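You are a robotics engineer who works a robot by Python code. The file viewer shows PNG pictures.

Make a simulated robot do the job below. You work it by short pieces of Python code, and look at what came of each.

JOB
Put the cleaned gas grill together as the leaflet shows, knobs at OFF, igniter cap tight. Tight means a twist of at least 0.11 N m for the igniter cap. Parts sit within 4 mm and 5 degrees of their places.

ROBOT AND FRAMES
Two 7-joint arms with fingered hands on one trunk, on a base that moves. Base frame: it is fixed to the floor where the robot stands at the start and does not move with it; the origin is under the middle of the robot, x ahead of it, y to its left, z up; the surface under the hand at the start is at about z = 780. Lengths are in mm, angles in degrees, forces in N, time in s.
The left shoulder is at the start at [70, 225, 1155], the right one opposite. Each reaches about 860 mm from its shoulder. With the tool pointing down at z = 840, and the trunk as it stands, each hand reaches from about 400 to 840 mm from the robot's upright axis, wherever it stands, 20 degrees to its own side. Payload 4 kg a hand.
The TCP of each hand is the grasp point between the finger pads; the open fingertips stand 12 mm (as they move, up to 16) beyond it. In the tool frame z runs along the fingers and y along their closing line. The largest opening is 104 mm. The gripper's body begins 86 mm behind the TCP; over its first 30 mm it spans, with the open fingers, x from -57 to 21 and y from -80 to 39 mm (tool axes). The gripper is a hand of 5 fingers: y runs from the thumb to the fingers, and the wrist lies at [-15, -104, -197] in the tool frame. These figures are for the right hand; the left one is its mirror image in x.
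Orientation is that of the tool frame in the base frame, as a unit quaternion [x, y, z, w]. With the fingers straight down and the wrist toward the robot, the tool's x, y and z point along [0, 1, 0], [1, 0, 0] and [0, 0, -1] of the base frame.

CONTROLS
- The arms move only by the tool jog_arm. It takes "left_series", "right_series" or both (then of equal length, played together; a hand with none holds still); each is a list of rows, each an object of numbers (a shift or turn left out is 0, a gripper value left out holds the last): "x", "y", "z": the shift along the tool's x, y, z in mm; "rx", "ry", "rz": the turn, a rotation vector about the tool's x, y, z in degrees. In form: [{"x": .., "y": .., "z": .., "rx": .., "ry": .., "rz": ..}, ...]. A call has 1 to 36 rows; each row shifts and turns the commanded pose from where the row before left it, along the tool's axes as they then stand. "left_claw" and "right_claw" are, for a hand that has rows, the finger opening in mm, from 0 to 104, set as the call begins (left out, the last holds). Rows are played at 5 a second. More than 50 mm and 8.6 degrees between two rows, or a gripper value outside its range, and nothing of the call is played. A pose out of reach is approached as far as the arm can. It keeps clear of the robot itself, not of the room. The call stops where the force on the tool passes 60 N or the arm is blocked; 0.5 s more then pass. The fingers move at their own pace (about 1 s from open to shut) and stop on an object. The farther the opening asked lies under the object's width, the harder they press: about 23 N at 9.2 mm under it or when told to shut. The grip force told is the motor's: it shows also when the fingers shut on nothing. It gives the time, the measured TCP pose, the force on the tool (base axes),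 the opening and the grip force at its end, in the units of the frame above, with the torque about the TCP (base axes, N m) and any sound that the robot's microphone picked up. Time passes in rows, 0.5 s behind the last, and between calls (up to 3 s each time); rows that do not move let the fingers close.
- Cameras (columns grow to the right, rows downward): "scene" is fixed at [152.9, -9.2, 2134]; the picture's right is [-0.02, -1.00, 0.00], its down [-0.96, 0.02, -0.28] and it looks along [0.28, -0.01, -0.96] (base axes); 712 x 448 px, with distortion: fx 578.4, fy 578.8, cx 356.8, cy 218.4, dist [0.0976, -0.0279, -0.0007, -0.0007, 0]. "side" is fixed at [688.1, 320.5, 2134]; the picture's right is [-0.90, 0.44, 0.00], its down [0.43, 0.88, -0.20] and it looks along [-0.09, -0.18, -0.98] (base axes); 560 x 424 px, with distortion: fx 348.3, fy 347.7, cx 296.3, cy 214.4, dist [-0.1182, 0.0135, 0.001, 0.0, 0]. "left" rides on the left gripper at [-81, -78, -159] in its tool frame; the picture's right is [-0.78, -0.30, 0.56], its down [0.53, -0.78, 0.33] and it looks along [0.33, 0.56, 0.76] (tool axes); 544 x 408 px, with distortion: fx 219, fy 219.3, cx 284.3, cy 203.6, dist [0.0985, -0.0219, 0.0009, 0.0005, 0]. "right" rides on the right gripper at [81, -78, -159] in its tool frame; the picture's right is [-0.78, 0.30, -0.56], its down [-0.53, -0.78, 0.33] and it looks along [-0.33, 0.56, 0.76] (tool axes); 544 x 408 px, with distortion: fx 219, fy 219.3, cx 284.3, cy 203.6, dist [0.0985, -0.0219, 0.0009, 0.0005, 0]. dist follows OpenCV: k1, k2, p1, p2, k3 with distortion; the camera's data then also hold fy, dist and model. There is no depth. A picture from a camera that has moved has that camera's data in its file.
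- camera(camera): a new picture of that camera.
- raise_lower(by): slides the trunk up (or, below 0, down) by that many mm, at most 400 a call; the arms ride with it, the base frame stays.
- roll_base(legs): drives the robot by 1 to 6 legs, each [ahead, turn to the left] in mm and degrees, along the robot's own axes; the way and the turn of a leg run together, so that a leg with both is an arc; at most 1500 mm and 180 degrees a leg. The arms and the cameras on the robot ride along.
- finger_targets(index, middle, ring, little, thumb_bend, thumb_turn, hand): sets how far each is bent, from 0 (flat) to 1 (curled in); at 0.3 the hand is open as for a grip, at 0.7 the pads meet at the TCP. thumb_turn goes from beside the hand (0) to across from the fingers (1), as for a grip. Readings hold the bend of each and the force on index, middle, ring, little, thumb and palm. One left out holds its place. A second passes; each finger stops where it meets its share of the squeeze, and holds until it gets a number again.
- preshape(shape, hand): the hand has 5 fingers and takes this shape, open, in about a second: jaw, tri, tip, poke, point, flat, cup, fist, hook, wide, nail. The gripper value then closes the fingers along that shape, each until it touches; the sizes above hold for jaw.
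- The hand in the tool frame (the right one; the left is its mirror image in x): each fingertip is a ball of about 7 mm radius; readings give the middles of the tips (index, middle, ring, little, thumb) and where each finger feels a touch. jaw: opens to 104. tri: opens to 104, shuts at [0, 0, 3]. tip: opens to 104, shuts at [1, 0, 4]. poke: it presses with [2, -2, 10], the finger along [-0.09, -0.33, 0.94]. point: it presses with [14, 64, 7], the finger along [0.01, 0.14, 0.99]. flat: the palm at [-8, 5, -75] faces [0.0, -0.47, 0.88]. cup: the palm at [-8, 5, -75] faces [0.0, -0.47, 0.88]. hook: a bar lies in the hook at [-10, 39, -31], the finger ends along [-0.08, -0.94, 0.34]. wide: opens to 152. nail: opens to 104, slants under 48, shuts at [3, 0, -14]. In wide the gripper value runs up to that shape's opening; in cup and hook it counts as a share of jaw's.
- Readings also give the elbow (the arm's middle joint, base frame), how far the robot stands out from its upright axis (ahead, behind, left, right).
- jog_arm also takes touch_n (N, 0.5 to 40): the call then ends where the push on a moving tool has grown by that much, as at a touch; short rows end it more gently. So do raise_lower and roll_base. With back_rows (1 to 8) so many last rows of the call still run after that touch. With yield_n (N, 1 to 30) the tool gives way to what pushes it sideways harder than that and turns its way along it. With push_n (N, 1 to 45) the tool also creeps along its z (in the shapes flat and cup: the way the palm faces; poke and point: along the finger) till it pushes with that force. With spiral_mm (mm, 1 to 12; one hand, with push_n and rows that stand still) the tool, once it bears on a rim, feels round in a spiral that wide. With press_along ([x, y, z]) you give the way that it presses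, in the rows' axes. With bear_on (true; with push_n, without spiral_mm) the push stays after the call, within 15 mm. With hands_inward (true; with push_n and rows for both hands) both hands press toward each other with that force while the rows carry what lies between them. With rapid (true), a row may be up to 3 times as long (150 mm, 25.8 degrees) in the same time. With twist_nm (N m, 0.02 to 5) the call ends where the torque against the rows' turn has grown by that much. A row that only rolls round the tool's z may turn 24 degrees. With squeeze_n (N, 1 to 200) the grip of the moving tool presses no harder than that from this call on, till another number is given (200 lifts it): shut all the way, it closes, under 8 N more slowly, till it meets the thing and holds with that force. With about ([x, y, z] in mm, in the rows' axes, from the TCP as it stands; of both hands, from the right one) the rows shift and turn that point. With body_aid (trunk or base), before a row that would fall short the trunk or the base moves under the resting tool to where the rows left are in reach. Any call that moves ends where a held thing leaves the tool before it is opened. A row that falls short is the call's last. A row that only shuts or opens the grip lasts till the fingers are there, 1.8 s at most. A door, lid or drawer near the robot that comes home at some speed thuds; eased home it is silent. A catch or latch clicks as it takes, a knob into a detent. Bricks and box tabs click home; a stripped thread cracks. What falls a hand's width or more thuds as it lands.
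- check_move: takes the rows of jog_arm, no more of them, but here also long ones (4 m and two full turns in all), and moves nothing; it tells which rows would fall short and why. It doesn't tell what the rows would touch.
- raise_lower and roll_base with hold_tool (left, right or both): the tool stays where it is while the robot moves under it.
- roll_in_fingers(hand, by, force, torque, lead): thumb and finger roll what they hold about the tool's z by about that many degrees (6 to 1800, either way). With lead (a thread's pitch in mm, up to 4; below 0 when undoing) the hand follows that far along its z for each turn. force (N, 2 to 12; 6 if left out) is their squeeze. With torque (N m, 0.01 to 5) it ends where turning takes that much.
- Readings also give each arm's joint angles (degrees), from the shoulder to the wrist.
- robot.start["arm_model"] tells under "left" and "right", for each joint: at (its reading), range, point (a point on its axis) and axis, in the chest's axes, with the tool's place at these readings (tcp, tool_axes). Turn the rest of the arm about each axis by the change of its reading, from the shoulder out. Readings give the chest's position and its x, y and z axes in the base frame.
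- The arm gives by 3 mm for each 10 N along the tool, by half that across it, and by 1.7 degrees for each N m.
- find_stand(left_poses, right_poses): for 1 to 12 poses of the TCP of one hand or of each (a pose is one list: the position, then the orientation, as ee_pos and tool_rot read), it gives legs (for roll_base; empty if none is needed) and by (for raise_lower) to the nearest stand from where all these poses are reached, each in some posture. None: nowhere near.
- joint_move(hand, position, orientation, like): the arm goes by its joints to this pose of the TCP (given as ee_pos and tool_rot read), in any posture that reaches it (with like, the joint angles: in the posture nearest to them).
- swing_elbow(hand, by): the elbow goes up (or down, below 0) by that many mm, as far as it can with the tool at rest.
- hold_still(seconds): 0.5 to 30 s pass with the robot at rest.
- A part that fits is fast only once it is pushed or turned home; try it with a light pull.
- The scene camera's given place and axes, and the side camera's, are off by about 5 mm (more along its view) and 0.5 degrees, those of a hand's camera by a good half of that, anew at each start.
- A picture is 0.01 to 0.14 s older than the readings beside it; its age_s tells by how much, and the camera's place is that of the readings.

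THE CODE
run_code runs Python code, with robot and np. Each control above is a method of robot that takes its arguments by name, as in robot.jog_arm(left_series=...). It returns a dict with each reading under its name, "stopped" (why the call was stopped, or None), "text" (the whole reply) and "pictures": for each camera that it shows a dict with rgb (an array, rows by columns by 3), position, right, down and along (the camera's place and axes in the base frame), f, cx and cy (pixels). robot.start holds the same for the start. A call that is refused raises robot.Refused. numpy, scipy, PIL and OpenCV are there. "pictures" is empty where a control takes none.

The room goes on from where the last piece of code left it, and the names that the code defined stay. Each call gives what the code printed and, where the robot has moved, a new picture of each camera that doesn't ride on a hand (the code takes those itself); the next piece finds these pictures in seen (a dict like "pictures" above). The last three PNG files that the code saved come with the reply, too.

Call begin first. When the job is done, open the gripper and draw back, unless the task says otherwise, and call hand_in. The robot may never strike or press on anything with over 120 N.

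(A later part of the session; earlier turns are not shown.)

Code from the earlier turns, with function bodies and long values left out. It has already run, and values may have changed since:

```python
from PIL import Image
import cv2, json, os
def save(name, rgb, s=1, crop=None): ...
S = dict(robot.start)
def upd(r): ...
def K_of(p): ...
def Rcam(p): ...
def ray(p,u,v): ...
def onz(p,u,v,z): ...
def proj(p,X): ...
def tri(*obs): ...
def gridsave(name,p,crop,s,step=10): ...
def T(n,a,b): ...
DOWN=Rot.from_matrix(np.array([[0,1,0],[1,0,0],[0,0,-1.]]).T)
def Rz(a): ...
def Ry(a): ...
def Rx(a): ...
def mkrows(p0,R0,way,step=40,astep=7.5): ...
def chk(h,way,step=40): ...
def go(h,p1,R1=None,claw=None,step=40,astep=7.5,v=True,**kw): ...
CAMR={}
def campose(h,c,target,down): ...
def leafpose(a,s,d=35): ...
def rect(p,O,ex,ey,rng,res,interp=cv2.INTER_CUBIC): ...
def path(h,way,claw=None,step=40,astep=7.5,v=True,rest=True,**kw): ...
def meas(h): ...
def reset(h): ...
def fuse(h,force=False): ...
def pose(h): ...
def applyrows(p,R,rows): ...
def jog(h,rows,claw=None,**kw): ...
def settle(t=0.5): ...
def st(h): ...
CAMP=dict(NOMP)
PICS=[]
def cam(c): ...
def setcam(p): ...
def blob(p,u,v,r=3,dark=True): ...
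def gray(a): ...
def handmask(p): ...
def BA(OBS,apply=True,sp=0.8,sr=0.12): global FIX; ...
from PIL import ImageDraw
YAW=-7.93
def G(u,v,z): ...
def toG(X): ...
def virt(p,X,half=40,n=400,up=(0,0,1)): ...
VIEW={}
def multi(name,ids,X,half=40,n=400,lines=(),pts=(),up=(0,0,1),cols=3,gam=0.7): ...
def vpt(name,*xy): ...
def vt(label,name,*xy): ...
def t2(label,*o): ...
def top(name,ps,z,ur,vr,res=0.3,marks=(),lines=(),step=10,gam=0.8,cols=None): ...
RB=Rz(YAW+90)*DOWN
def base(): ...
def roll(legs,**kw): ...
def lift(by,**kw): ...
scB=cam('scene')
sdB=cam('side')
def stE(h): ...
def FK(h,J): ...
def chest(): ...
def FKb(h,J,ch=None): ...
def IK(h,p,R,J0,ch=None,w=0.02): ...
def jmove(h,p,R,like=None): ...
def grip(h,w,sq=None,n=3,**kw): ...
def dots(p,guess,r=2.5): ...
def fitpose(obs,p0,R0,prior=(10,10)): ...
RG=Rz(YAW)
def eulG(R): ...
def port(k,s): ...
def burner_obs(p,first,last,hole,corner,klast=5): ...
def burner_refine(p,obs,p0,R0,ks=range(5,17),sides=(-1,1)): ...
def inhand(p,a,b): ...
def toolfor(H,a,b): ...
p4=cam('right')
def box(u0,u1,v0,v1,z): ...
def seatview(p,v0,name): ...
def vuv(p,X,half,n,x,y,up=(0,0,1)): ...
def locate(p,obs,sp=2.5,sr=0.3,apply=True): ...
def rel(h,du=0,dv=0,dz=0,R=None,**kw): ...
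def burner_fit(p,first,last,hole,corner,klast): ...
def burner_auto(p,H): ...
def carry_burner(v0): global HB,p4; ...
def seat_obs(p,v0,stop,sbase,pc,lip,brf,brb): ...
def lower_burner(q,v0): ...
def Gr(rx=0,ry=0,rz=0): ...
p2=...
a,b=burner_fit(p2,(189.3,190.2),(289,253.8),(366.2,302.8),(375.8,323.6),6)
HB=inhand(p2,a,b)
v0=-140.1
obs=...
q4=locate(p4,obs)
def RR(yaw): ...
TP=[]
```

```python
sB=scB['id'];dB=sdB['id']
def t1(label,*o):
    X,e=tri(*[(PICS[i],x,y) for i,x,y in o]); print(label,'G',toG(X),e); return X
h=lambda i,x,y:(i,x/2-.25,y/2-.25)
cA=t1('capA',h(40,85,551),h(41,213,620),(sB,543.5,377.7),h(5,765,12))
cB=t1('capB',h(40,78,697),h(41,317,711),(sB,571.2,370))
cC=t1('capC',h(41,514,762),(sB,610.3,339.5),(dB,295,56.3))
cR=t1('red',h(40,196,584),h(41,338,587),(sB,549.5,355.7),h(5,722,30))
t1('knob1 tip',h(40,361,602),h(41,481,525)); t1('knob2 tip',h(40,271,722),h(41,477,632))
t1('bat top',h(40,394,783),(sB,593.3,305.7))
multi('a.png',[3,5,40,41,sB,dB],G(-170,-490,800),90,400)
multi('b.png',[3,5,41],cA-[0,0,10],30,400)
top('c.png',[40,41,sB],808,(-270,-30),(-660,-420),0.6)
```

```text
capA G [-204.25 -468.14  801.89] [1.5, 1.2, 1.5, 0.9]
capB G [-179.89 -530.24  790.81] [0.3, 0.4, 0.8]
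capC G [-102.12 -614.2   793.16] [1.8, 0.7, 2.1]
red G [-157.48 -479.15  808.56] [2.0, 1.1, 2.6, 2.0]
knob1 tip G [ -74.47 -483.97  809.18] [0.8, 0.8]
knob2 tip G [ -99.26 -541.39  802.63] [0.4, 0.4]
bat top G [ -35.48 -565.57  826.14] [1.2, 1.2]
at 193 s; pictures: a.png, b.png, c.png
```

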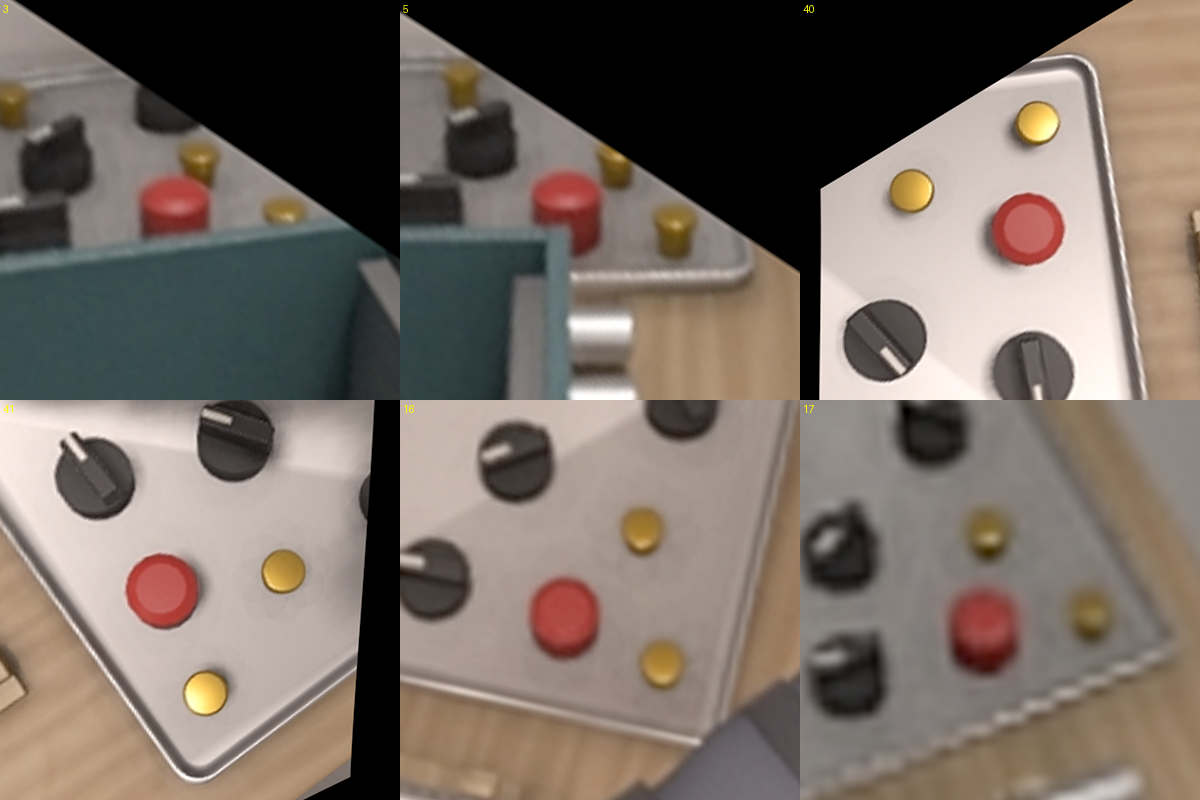

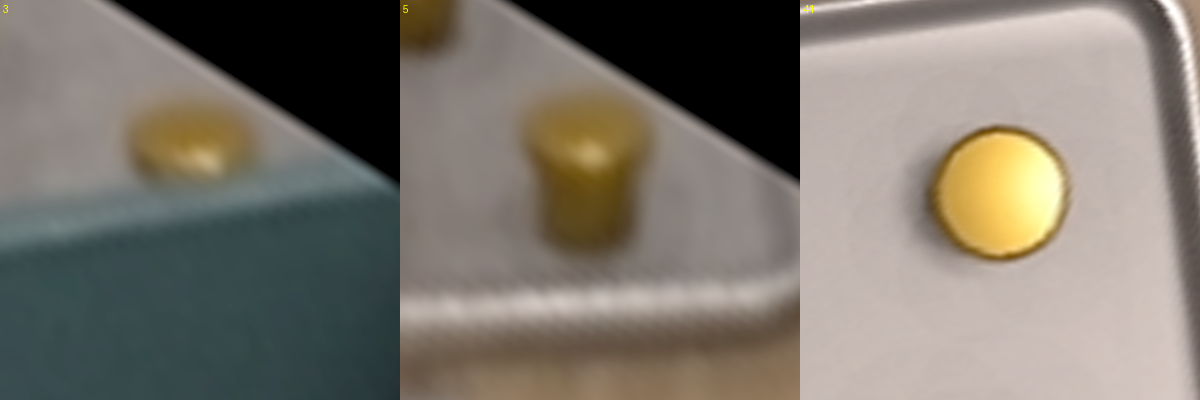

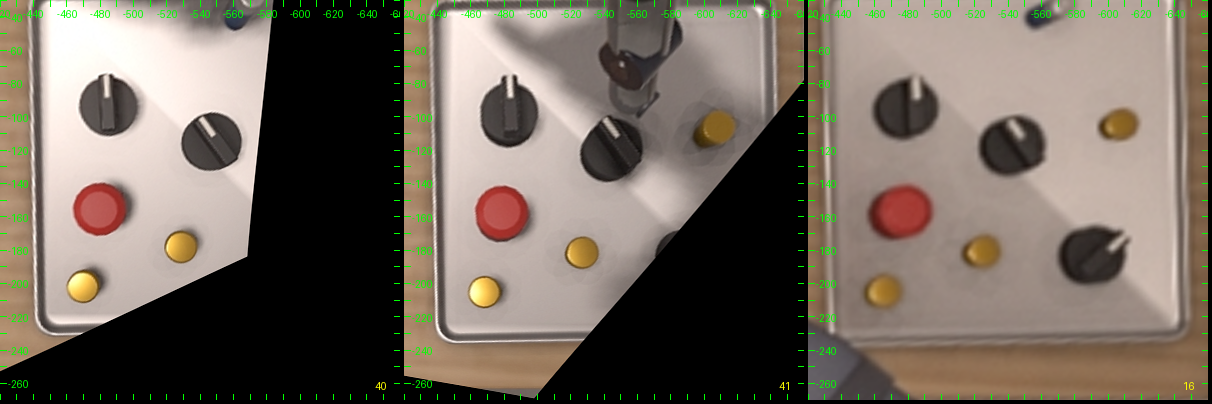

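```python
path('right',[(G(-60,-400,1060),RR(60)),(G(0,-60,1080),RB)],claw=20); print(S['right_fingertips'])
RLv=Gr(rx=-40)*RR(-100)
tp=G(60,200,1090)
print(toG(tp+RLv.apply(CAMP['left'])),RG.inv().apply((RLv*CAMR['left']).apply([0,0,1])))
t=chk('left',[(tp,RLv)]); print(t[:300])
if t.startswith('every'):
    go('left',tp,RLv); stE('left'); pv=cam('left'); save('a.png',pv['rgb'],2)
    P,R=pose('right')
    top_=rect(pv,P,R.apply([1,0,0]),R.apply([0,0,-1]),(-100,100,-30,170),0.25); im=Image.fromarray(top_); d=ImageDraw.Draw(im)
    for a in range(-100,100,20): d.line([((a+100)*4,0),((a+100)*4,800)],fill=(0,255,0) if a else (255,0,0)); d.text(((a+100)*4+2,2),str(a),fill=(0,255,0))
    for a in range(-20,170,20): d.line([(0,(170-a)*4),(800,(170-a)*4)],fill=(0,255,0) if a else (255,0,0)); d.text((2,(170-a)*4+2),str(-a),fill=(0,255,0))
    im.save('b.png')
```

```text
right t=198.6 est=[ 430.65  -56.47 1079.89] d=[ 0.25  1.37 -0.49] q=[0.068, 0.998, -0.001, -0.001] F=[0.4, -0.2, -0.7] T=[0.0, 0.02, -0.02] gap=19.0 gf=0.1 ff=[0.0, 0.0, 0.0, 0.0, 0.1, 0.1] elb=[245.6, -349.3, 1110.9] J=[79.6, 32.4, -52.1, 94.6, 101.8, -90.5, -27.3]
[[0.3, 17.2, 3.6], [-9.9, -4.9, -47.6], [-25.2, -6.8, -56.1], [-36.4, -7.8, -62.1], [-0.4, -17.8, 3.5]]
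[  -4.61  373.11 1154.07] [ 0.24 -0.95 -0.19]
every row is in reach
left fingertips at the last pose, as now bent (base frame): [[528.0, 234.0, 1132.0], [543.0, 232.0, 1131.0], [559.0, 232.0, 1135.0], [571.0, 232.0, 1140.0], [505.0, 196.0, 1115.0]]
left t=201.6 est=[ 526.04  192.38 1090.51] d=[ 0.36 -0.68  1.49] q=[0.929, -0.146, 0.005, 0.341] F=[0.3, -0.5, -0.6] T=[0.0, -0.04, 0.01] gap=0.1 gf=0.0 ff=[0.0, 0.0, 0.0, 0.1, 0.0, 0.0] elb=[311.7, 481.1, 1065.8] J=[66.0, 42.6, -40.0, 70.5, 134.8, -88.2, -72.1]
   elbow G [-191.97  456.18 1065.8 ] out [644.0, 270.0, 517.0, 469.0]
at 202 s; pictures: scene, side, a.png, b.png
```

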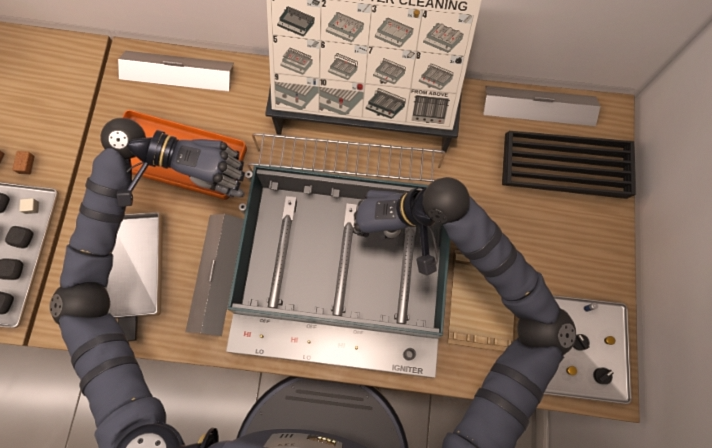

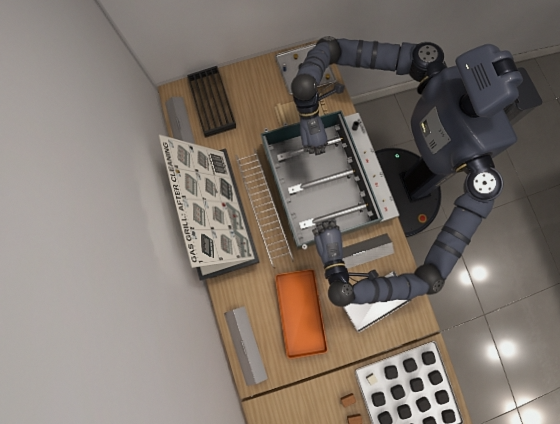

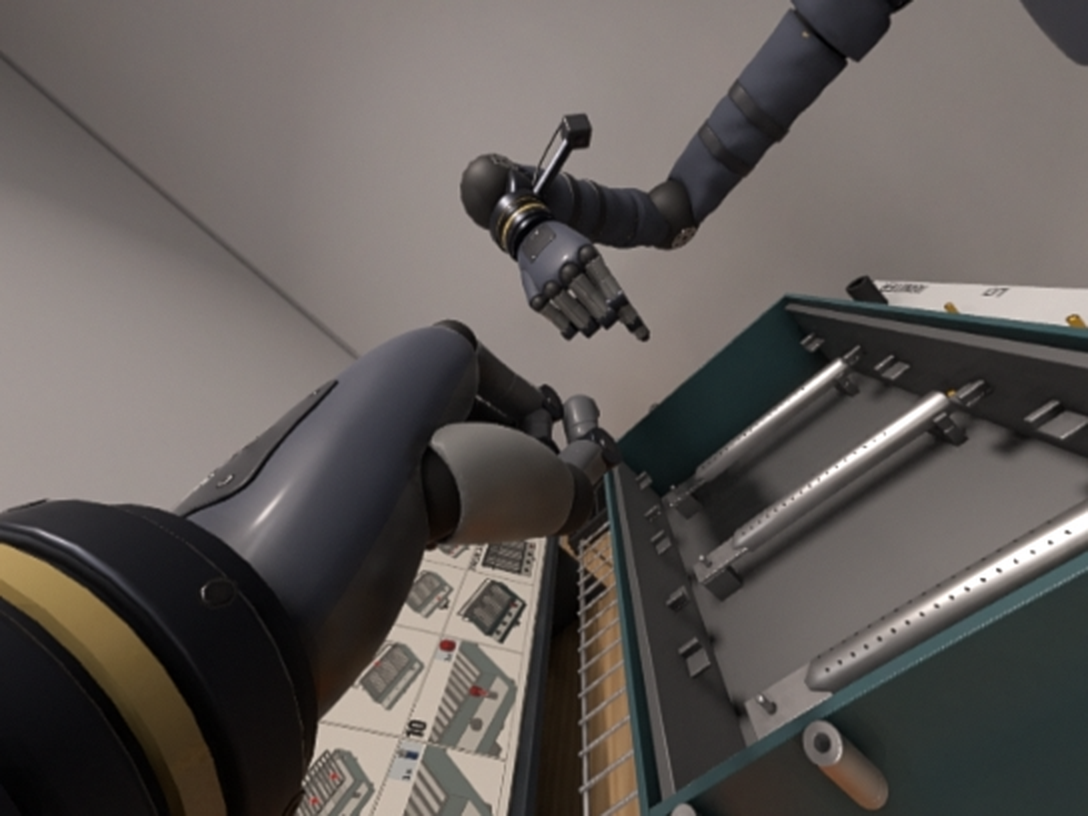

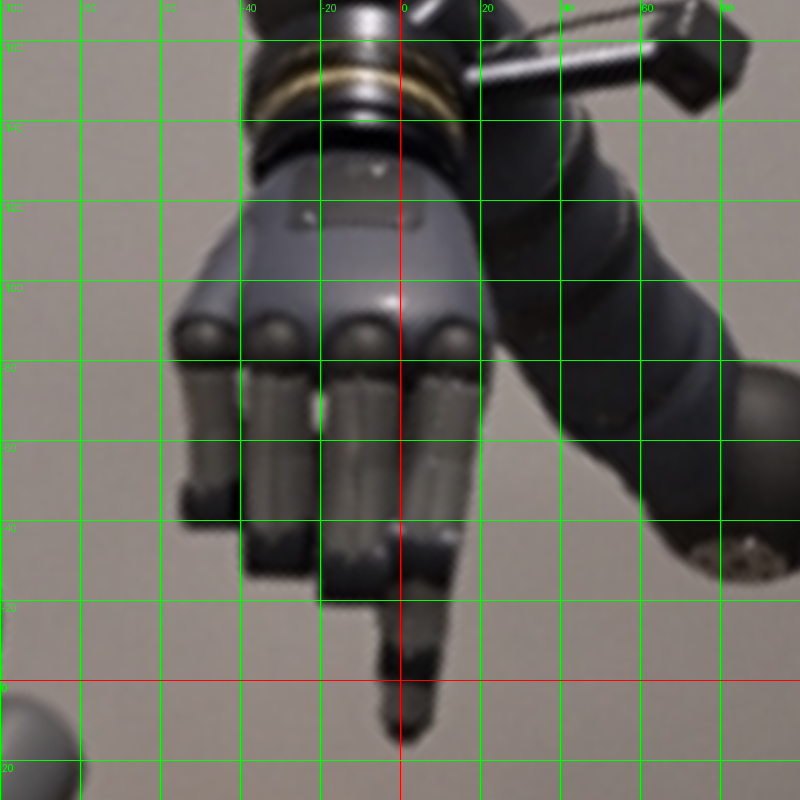

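```python
go('left',G(-20,400,1090),RR(-60),v=False)
RC=Gr(ry=-25)*RB
def RCy(yaw): return Gr(rz=yaw-90)*RC
way=[(G(-100,-380,1020),RCy(70)),(G(-204,-468,900),RCy(60))]
print(chk('right',way+[(G(-204,-468,800),RCy(60))])[:300])
path('right',way,claw=32); stE('right')
pA=cam('right'); save('a.png',pA['rgb'],2)
go('right',G(-204,-468,840),RCy(60)); stE('right')
pA2=cam('right'); save('b.png',pA2['rgb'],2)
multi('c.png',[41,pA['id'],pA2['id']],cA-[0,0,10],25,400,pts=[cA])
```

```text
every row is in reach
right fingertips at the last pose, as now bent (base frame): [[184.0, -420.0, 796.0], [160.0, -428.0, 846.0], [167.0, -437.0, 861.0], [173.0, -443.0, 871.0], [162.0, -447.0, 797.0]]
right t=208.2 est=[ 172.01 -432.57  899.48] d=[-2.81  0.07 -3.28] q=[0.316, 0.924, -0.068, 0.206] F=[0.1, 0.5, 0.1] T=[-0.04, -0.01, -0.02] gap=30.5 gf=0.1 ff=[0.0, 0.0, 0.0, 0.0, 0.0, 0.0] elb=[-216.1, -395.9, 1222.5] J=[67.2, 126.0, -95.2, 122.5, 134.8, -33.4, -105.2]
   elbow G [-593.73 -485.25 1222.5 ] out [543.0, 270.0, 606.0, 604.0]
right t=209.7 est=[ 172.16 -432.69  839.94] d=[-1.36 -1.11 -0.44] q=[0.316, 0.924, -0.072, 0.205] F=[-0.3, 0.1, -0.2] T=[-0.01, 0.01, -0.03] gap=30.5 gf=0.1 ff=[0.1, 0.0, 0.0, 0.0, 0.0, 0.0] elb=[-202.0, -415.2, 1200.9] J=[71.2, 120.6, -107.2, 119.0, 134.3, -26.8, -111.2]
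   elbow G [-577.1  -502.42 1200.9 ] out [543.0, 270.0, 606.0, 603.0]
at 210 s; pictures: scene, side, a.png, b.png, c.png
```

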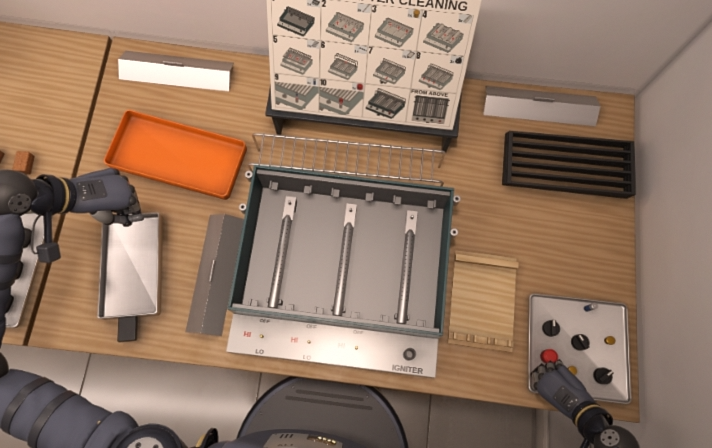

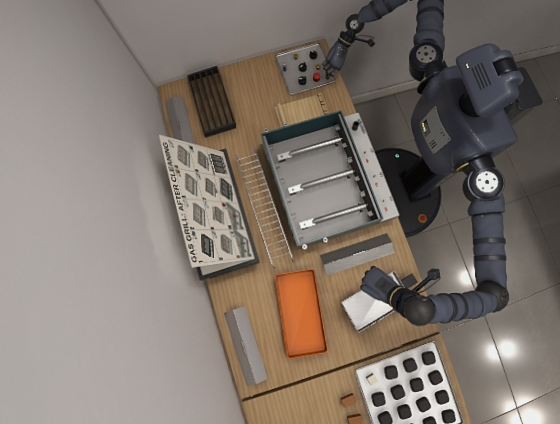

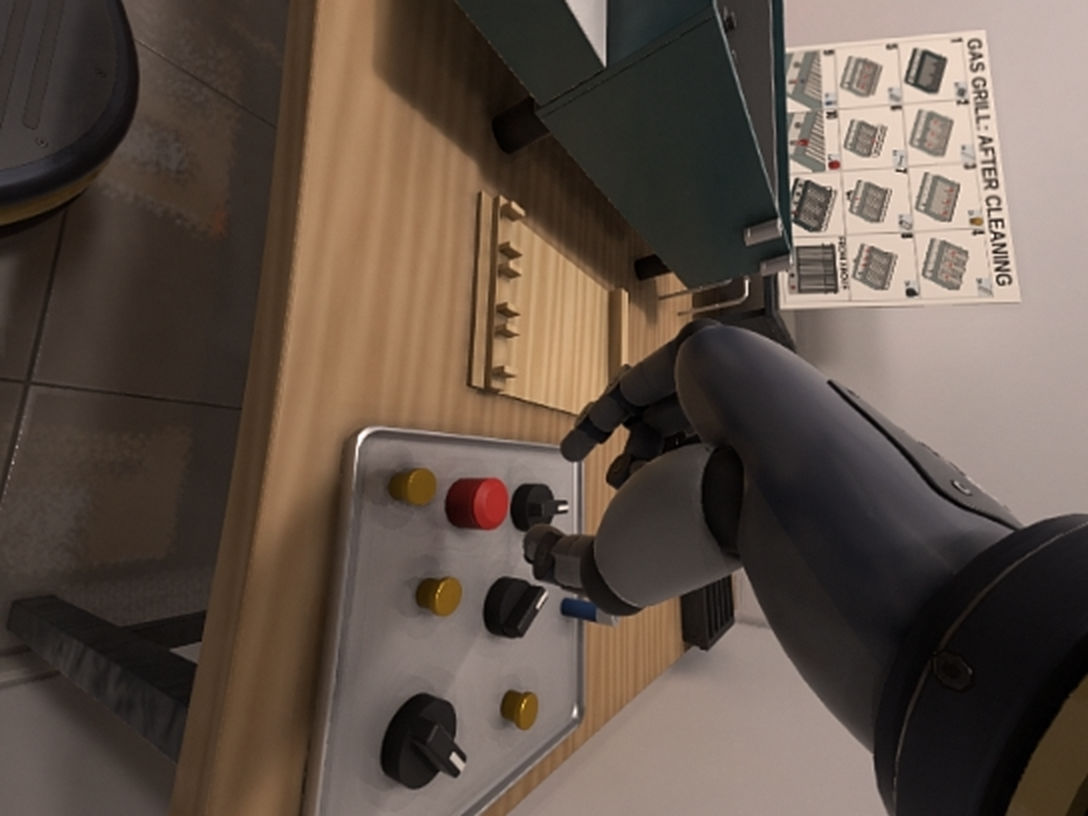

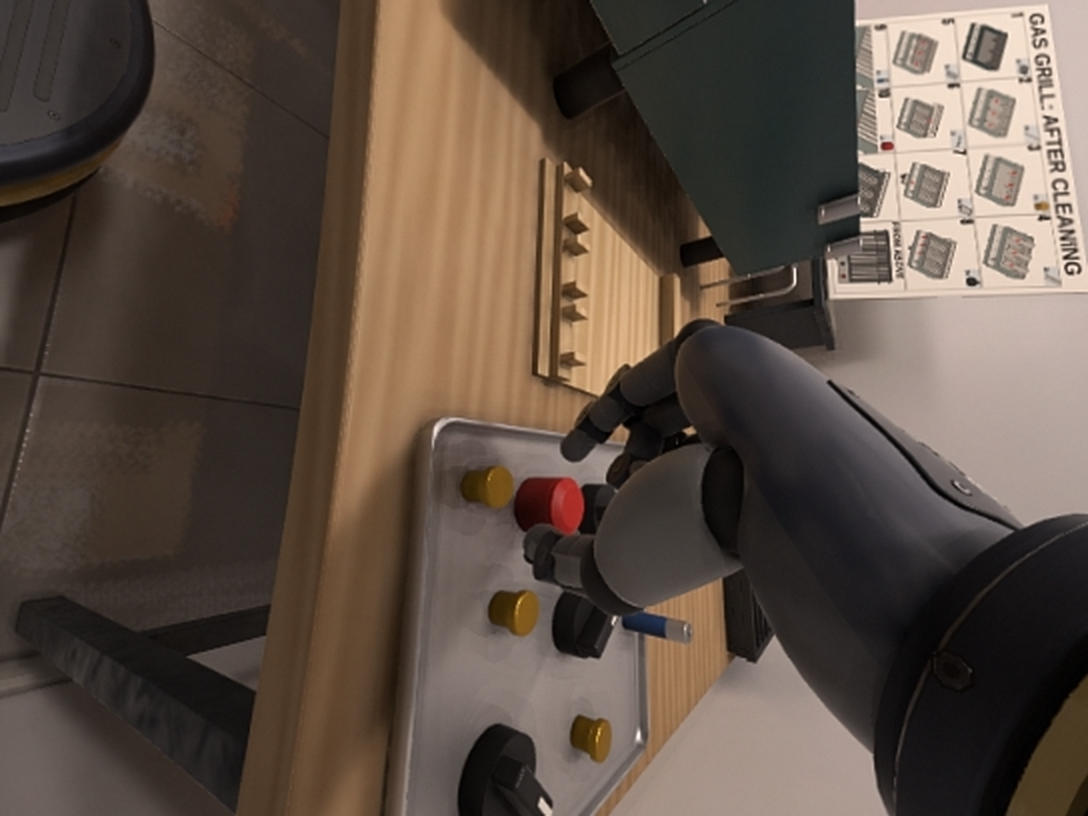

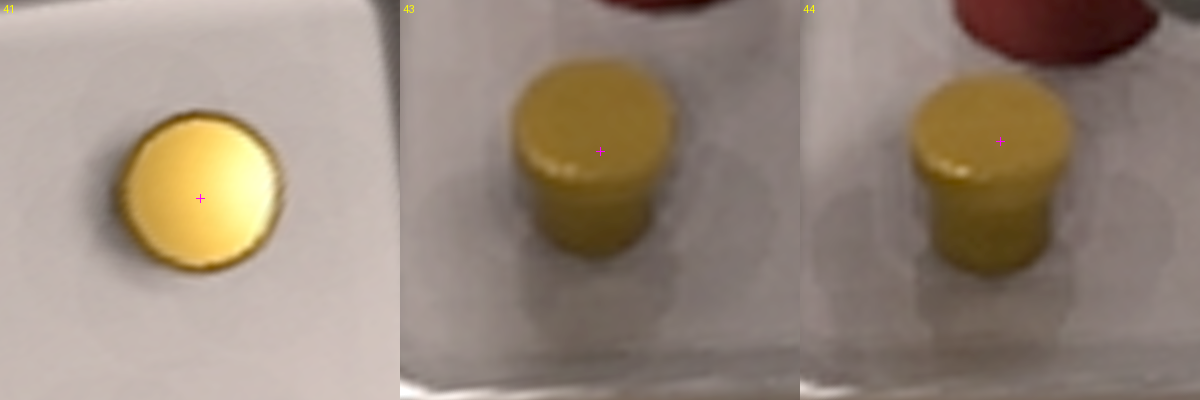

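```python
cA=vt('capA top','c.png',(202,191),(596,120),(993,126))
for i,xy in ((43,(596,120)),(44,(993,126))): o=vpt('c.png',xy)[0]; print(toG(onz(*o,cA[2])))
cB=t1('capB',h(40,78,697),h(41,317,711),h(43,448,596),h(44,526,612))
cC=t1('capC',h(41,514,762),h(43,528,710),h(44,600,739),(sB,610.3,339.5))
cR=t1('red',h(40,196,584),h(41,338,587),h(43,491,503),h(44,568,506))
t1('bat top',h(40,394,783),h(44,687,632))
t1('knob1 tip',h(40,361,602),h(41,481,525),h(43,567,507))
t1('rack board corner',h(40,262,454),h(41,287,456),h(43,473,384),h(44,537,375))
t1('rack leg foot F',h(12,324,240),h(41,579,203),h(44,701,286),h(11,586,351))
t1('rack leg foot B',h(12,399,211),h(41,621,202),h(44,717,305),h(11,636,359))
t1('easel foot',h(12,438,209),h(41,642,210))
```

```text
capA top G [-204.8  -467.58  806.47] B [ 171.55 -432.06  806.47] [0.4, 1.4, 1.2]
[-203.05 -467.68  806.47]
[-206.51 -467.27  806.47]
capB G [-179.42 -527.56  804.76] [1.7, 1.9, 1.8, 1.4]
capC G [-103.73 -609.62  804.46] [1.9, 2.6, 2.2, 0.8]
red G [-157.08 -478.62  812.75] [2.4, 2.2, 1.8, 1.6]
bat top G [ -36.79 -564.04  833.42] [0.7, 0.7]
knob1 tip G [ -76.71 -483.31  816.86] [1.0, 1.7, 1.2]
rack board corner G [-155.29 -399.93  787.86] [1.5, 1.3, 2.4, 1.3]
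rack leg foot F G [ 200.11 -201.71  781.97] [1.5, 3.0, 3.3, 1.2]
rack leg foot B G [ 274.42 -201.49  783.41] [1.4, 0.5, 2.8, 1.0]
easel foot G [ 311.81 -212.47  783.06] [0.9, 0.9]
at 210 s; pictures: none, as the robot has not moved
```

```python
def tipmid(h):
    t=np.array(S[h+'_fingertips']); return (t[0]+t[4])/2
def tcp_for(X,R,h='right',m=None): return np.array(X)-R.apply(np.array([0,0,3.4]) if m is None else m)
R=RCy(50)
go('right',tcp_for(G(-205.2,-467.3,822),R),R,claw=27,step=10); print(S['right_fingertips'])
p=cam('right'); multi('a.png',[p['id']],G(-205,-467.3,805),40,600,pts=[G(-205.2,-467.3,805)]+[p['P']+p['R'].apply(S['right_fingertips'][k]) for k in (0,4)])
```

```text
right t=211.0 est=[ 170.   -430.48  824.94] d=[-2.5   1.88 -1.14] q=[0.396, 0.892, -0.089, 0.198] F=[-0.7, -0.3, -0.4] T=[0.0, 0.04, -0.02] gap=30.2 gf=0.0 ff=[0.0, 0.1, 0.1, 0.1, 0.0, 0.1] elb=[-190.5, -419.7, 1211.6] J=[65.1, 119.6, -108.2, 122.9, 131.8, -12.5, -102.6]
[[0.4, 20.9, 3.6], [-9.9, -4.9, -47.6], [-25.2, -6.8, -56.1], [-36.4, -7.8, -62.1], [-0.4, -21.5, 2.8]]
at 211 s; pictures: scene, side, a.png
```

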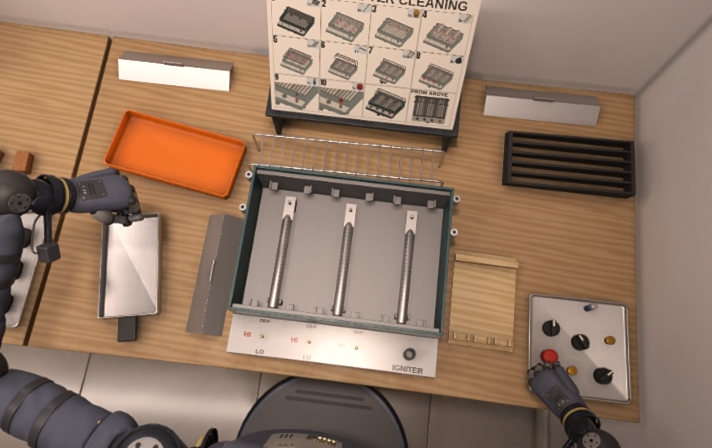

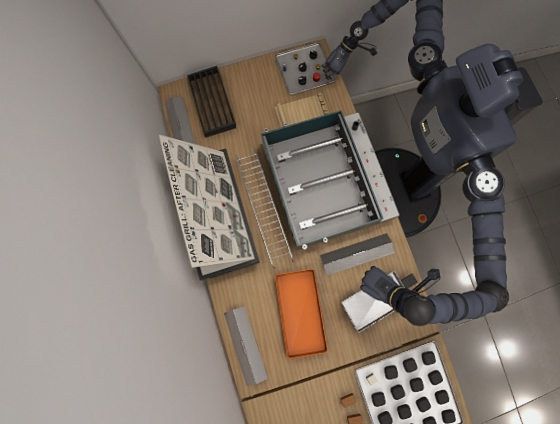

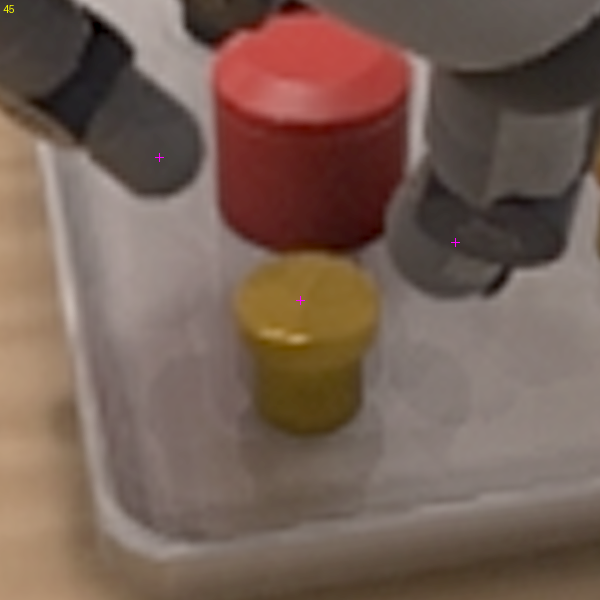

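```python
ex=VIEW['a.png'][p['id']][1]; print(RG.inv().apply(ex))
P,R=pose('right'); go('right',P+ex*1.8+[0,0,-18],R,step=8,v=False)
r=rel('right',0,0,-16,step=2,touch_n=3); print(toG(pose('right')[0]+R.apply([0,0,3.4])))
rel('right',0,0,1.5,v=False)
p=cam('right'); multi('a.png',[p['id']],G(-205,-467.3,800),40,600,pts=[p['P']+p['R'].apply(S['right_fingertips'][k]) for k in (0,4)])
```

```text
[-0.19 -0.98  0.  ]
STOPPED stopped in row 7 (right hand): the force on the tool changed by as much as was asked; the commanded pose now lies on the row's line, as far along as the tool got
right t=214.9 est=[ 169.38 -432.2   794.9 ] d=[ 1.02 -0.4   0.5 ] q=[0.396, 0.892, -0.088, 0.199] F=[0.0, -0.4, 1.0] T=[-0.04, -0.01, -0.05] gap=20.8 gf=0.1 ff=[0.8, 0.1, 0.0, 0.1, 0.0, 0.1] elb=[-181.4, -427.5, 1189.5] J=[71.2, 116.6, -116.2, 119.6, 132.2, -11.0, -105.7]
   err [ 0.    0.   -3.82]
[-205.83 -468.95  791.82]
at 216 s; pictures: scene, side, a.png
```

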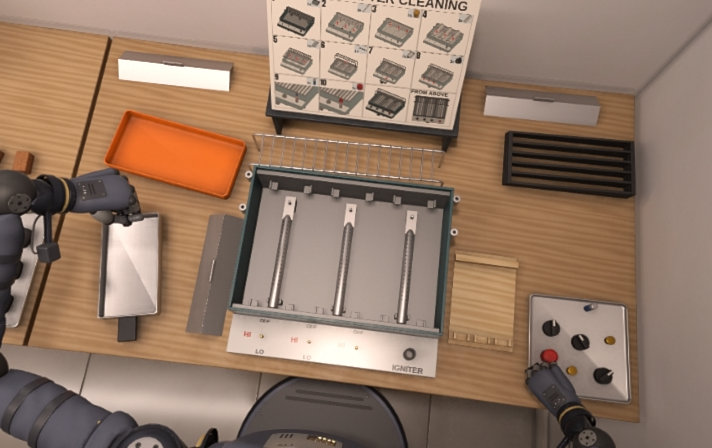

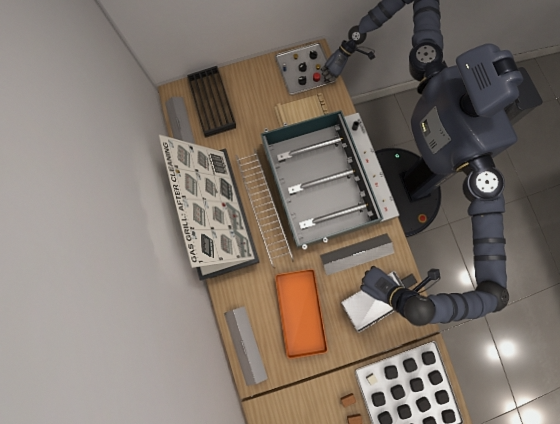

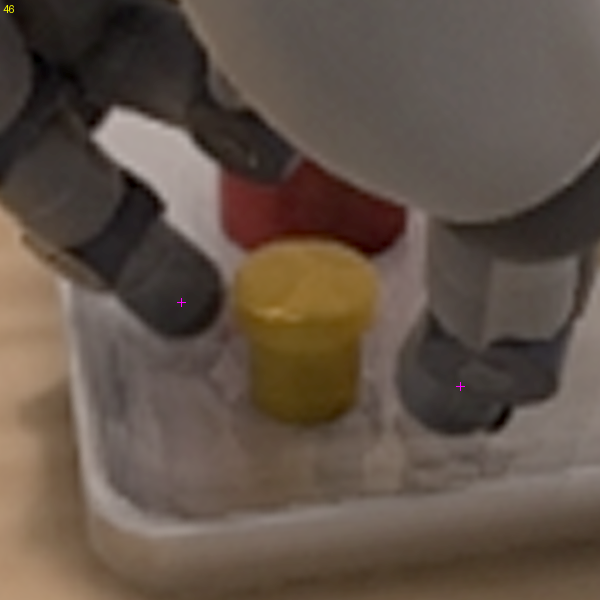

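```python
grip('right',0,8)
p1=cam('right')
rel('right',0,0,40,step=8)
p2=cam('right')
def heldview(name,ps,half=30,n=500,dz=0,**kw):
    ims=[]
    for p in ps:
        X=p['P']+p['R'].apply([0,0,3.4])+[0,0,dz]; multi('t1.png',[p['id']],X,half,n,pts=[X],**kw); ims.append(Image.open('t1.png').copy()); os.remove('t1.png')
    o=Image.new('RGB',(n*len(ims),n))
    for k,im in enumerate(ims): o.paste(im,(k*n,0))
    o.save(name)
heldview('a.png',[p1,p2])
```

```text
right t=218.4 est=[ 169.49 -432.11  796.89] d=[0.61 0.31 1.11] q=[0.396, 0.892, -0.089, 0.198] F=[0.3, -0.3, -0.1] T=[0.02, -0.01, -0.03] gap=12.8 gf=7.7 ff=[7.3, 0.1, 0.0, 0.0, 7.1, 0.0] elb=[-186.5, -427.0, 1190.5] J=[70.7, 116.7, -115.6, 119.8, 132.0, -11.1, -105.4]
   tips [[1.3, 12.4, 3.7], [-8.2, -3.1, -58.2], [-25.4, -5.8, -64.0], [-37.4, -6.0, -69.1], [1.4, -14.2, 2.8]]
right t=220.3 est=[ 169.58 -431.94  837.64] d=[0.62 1.14 1.36] q=[0.396, 0.892, -0.089, 0.198] F=[-0.3, 0.1, -0.4] T=[-0.01, -0.01, 0.0] gap=12.9 gf=8.1 ff=[7.1, 0.1, 0.1, 0.1, 7.0, 0.1] elb=[-194.8, -414.1, 1218.3] J=[64.1, 120.8, -105.0, 123.6, 130.0, -14.3, -99.3]
at 220 s; pictures: scene, side, a.png
```

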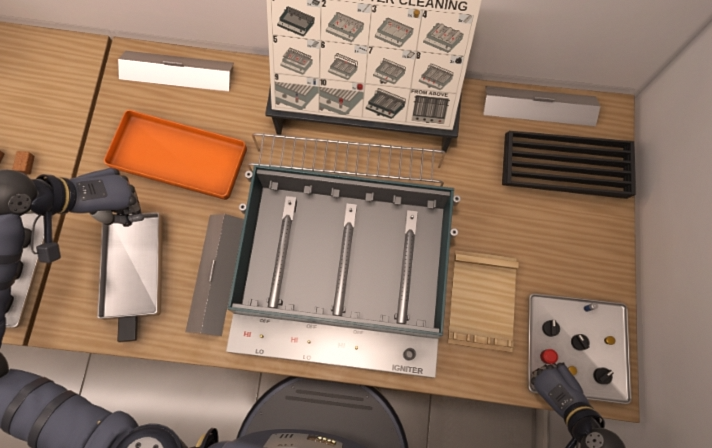

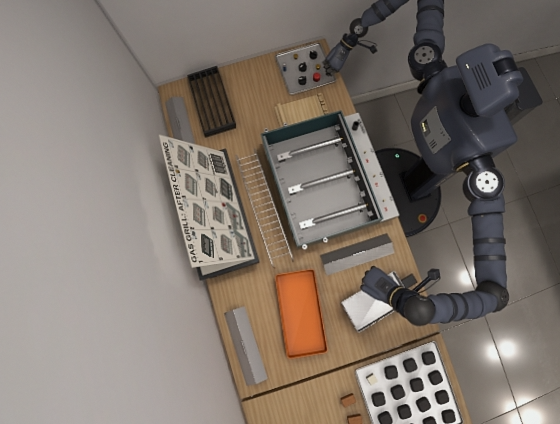

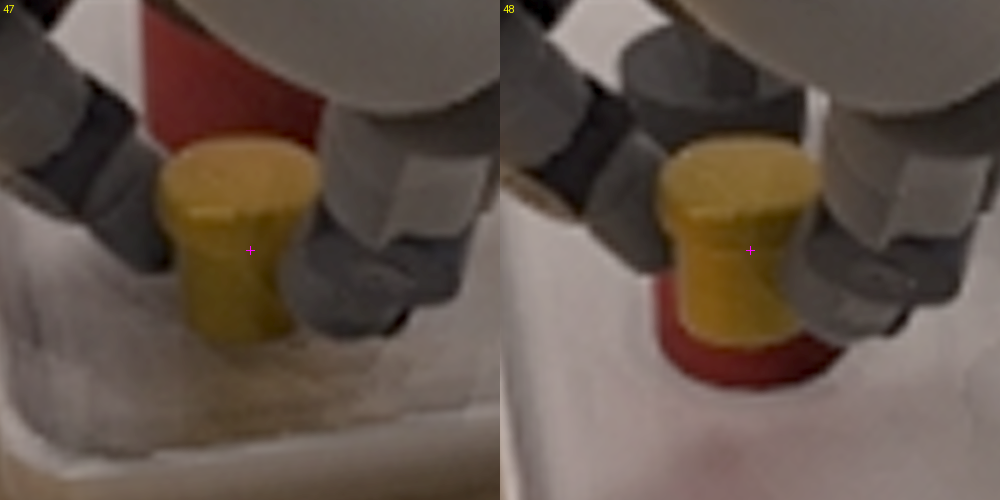

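```python
R=RCy(90)
def cap_way(v0): return [(G(-150,-420,930),RCy(55)),(G(-60,-330,1020),RCy(75)),(G(60,v0,1010),R),(tcp_for(G(100,v0,960),R),R)]
print(chk('right',cap_way(141)+[(tcp_for(G(105,141,880),R),R)])[:400])
```

```text
every row is in reach
right fingertips at the last pose, as now bent (base frame): [[565.0, 139.0, 880.0], [545.0, 127.0, 940.0], [557.0, 123.0, 955.0], [566.0, 121.0, 963.0], [561.0, 113.0, 881.0]]
at 220 s; pictures: scene, side
```

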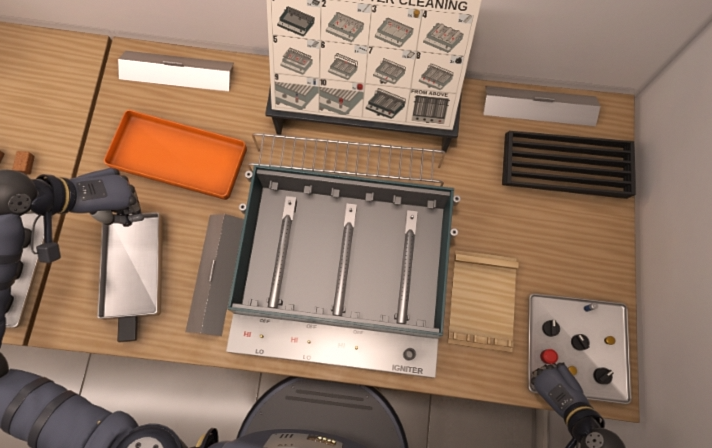

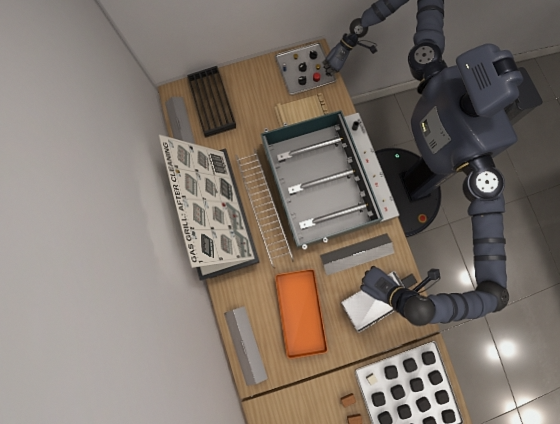

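```python
path('right',cap_way(141),step=35); stE('right')
go('right',tcp_for(G(103,141,915),R),R,step=12,touch_n=5); stE('right')
pr_=cam('right'); save('a.png',pr_['rgb'],2)
multi('b.png',[pr_['id']],G(105,141,895),40,700,lines=[[G(105,141,872),G(105,141,930)],box(94,119.5,129.5,152.5,869)])
```

```text
right t=226.2 est=[556.1  128.49 962.95] d=[ 0.9  -2.69 -0.35] q=[0.071, 0.974, -0.017, 0.216] F=[0.0, -0.1, 0.1] T=[0.01, 0.02, -0.02] gap=12.9 gf=7.9 ff=[6.4, 0.0, 0.1, 0.0, 6.7, 0.0] elb=[291.1, -194.4, 1038.7] J=[67.5, 4.1, -58.5, 79.2, 58.4, -68.7, -35.6]
   elbow G [-119.18 -215.71 1038.7 ] out [631.0, 270.0, 606.0, 308.0]
right t=228.8 est=[558.97 128.41 918.3 ] d=[ 0.23 -0.21  0.8 ] q=[0.071, 0.974, -0.017, 0.216] F=[-0.2, -0.1, -0.1] T=[-0.04, 0.01, 0.0] gap=12.9 gf=8.3 ff=[6.3, 0.0, 0.1, 0.0, 6.6, 0.0] elb=[282.2, -193.5, 1017.0] J=[63.6, 4.1, -60.2, 77.5, 56.3, -64.5, -37.5]
   elbow G [-128.12 -216.04 1017.  ] out [634.0, 270.0, 606.0, 308.0]
at 229 s; pictures: scene, side, a.png, b.png
```

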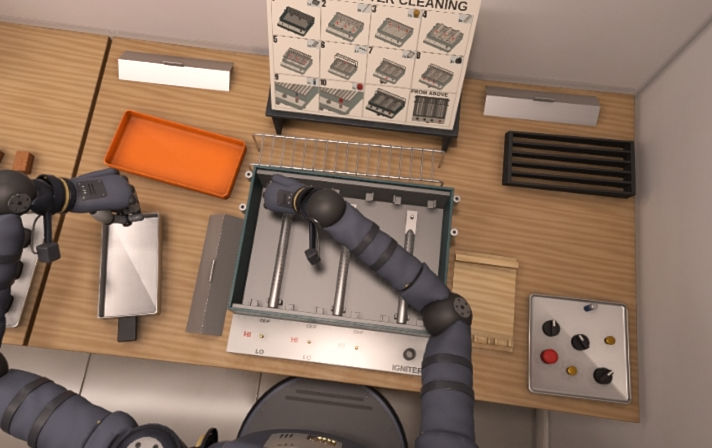

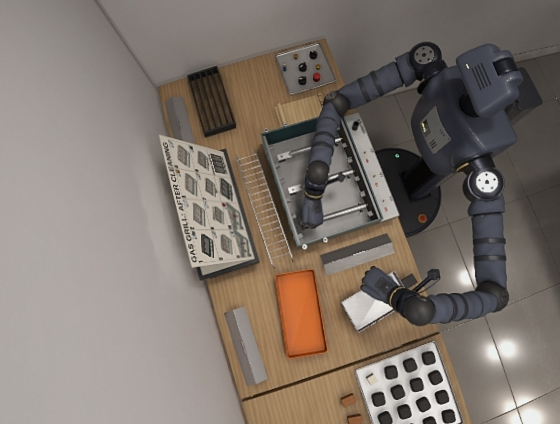

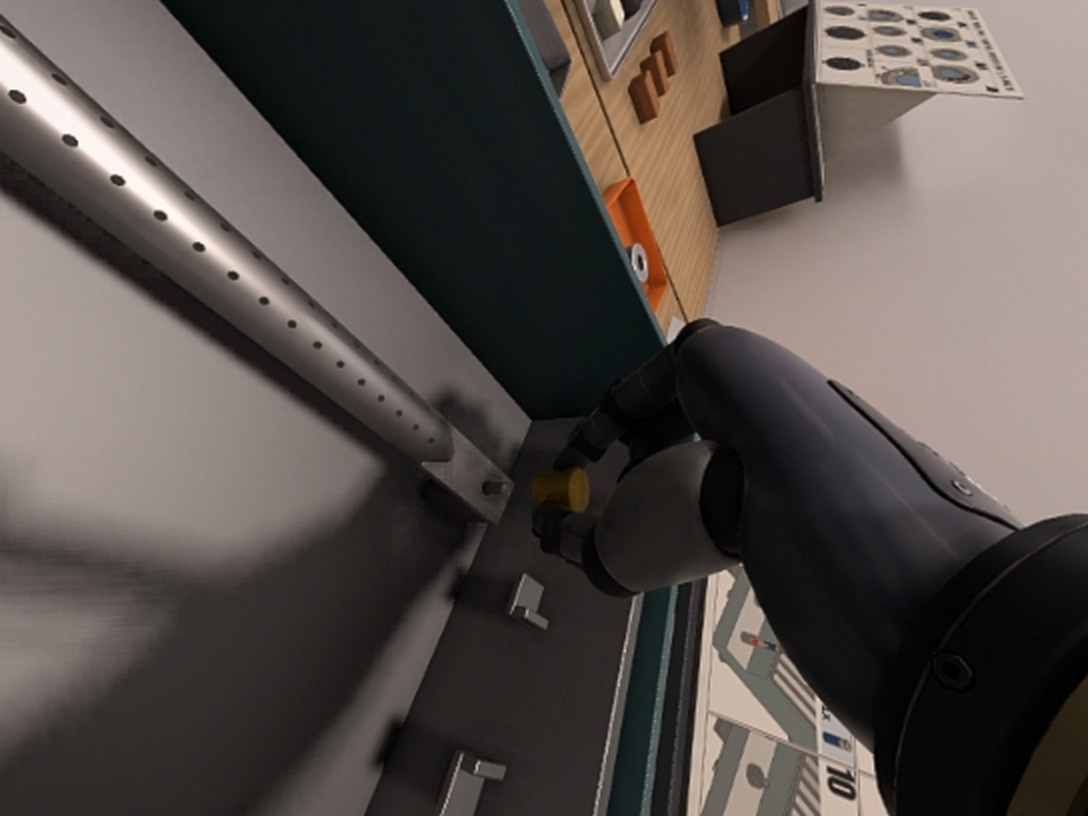

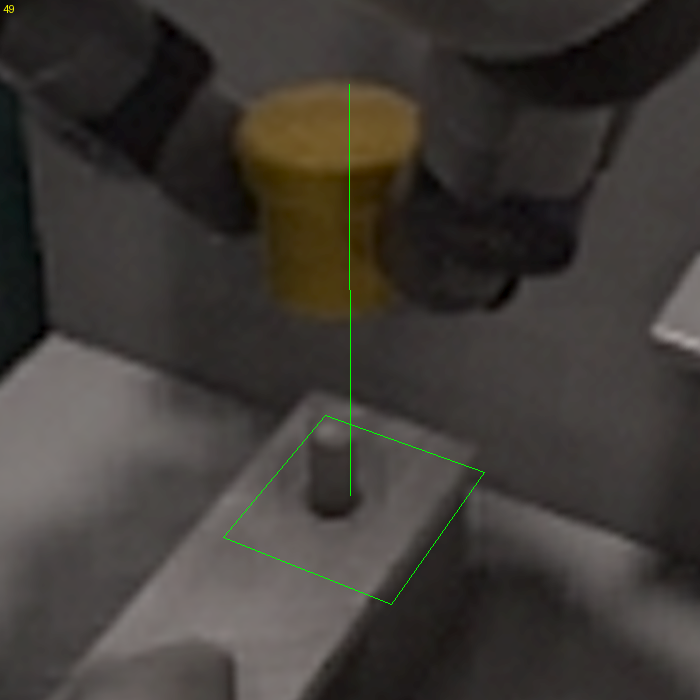

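```python
def swing(h,by):
    r=upd(robot.swing_elbow(hand=h,by=float(by))); 
    if r['stopped']: print('STOPPED',r['stopped'])
    settle(); st(h); stE(h)
swing('right',90)
# left camera pose: look at the stud from the left-front, over the left wall
for c,yaw,rx in [(G(60,250,1080),-100,0)]:
    for yaw in (-70,-40,-10,20):
        Rl=RR(yaw); tp=c-Rl.apply(CAMP['left']); q=dict(pv); q['P'],q['R']=tp,Rl; setcam(q)
        print(yaw,toG(tp),proj(q,G(105,141,890)))
```

```text
right t=230.6 est=[558.97 128.41 918.3 ] d=[ 0.33 -0.31  0.8 ] q=[0.071, 0.974, -0.017, 0.216] F=[0.2, -0.2, 0.0] T=[-0.03, -0.01, -0.01] gap=13.4 gf=8.6 ff=[7.5, 0.0, 0.0, 0.1, 7.6, 0.0] elb=[301.2, -224.6, 1102.1] J=[81.2, 9.4, -86.1, 77.6, 74.0, -47.3, -27.7]
   elbow G [-105.01 -244.22 1102.1 ] out [634.0, 270.0, 606.0, 324.0]
-70 [161.67 203.12 919.65] [[355.49 176.1 ]]
-40 [171.49 260.24 919.65] [[430.55 143.73]]
-10 [151.43 314.61 919.65] [[555.43 136.92]]
20 [106.88 351.67 919.65] [[720.62 192.08]]
at 231 s; pictures: scene, side
```

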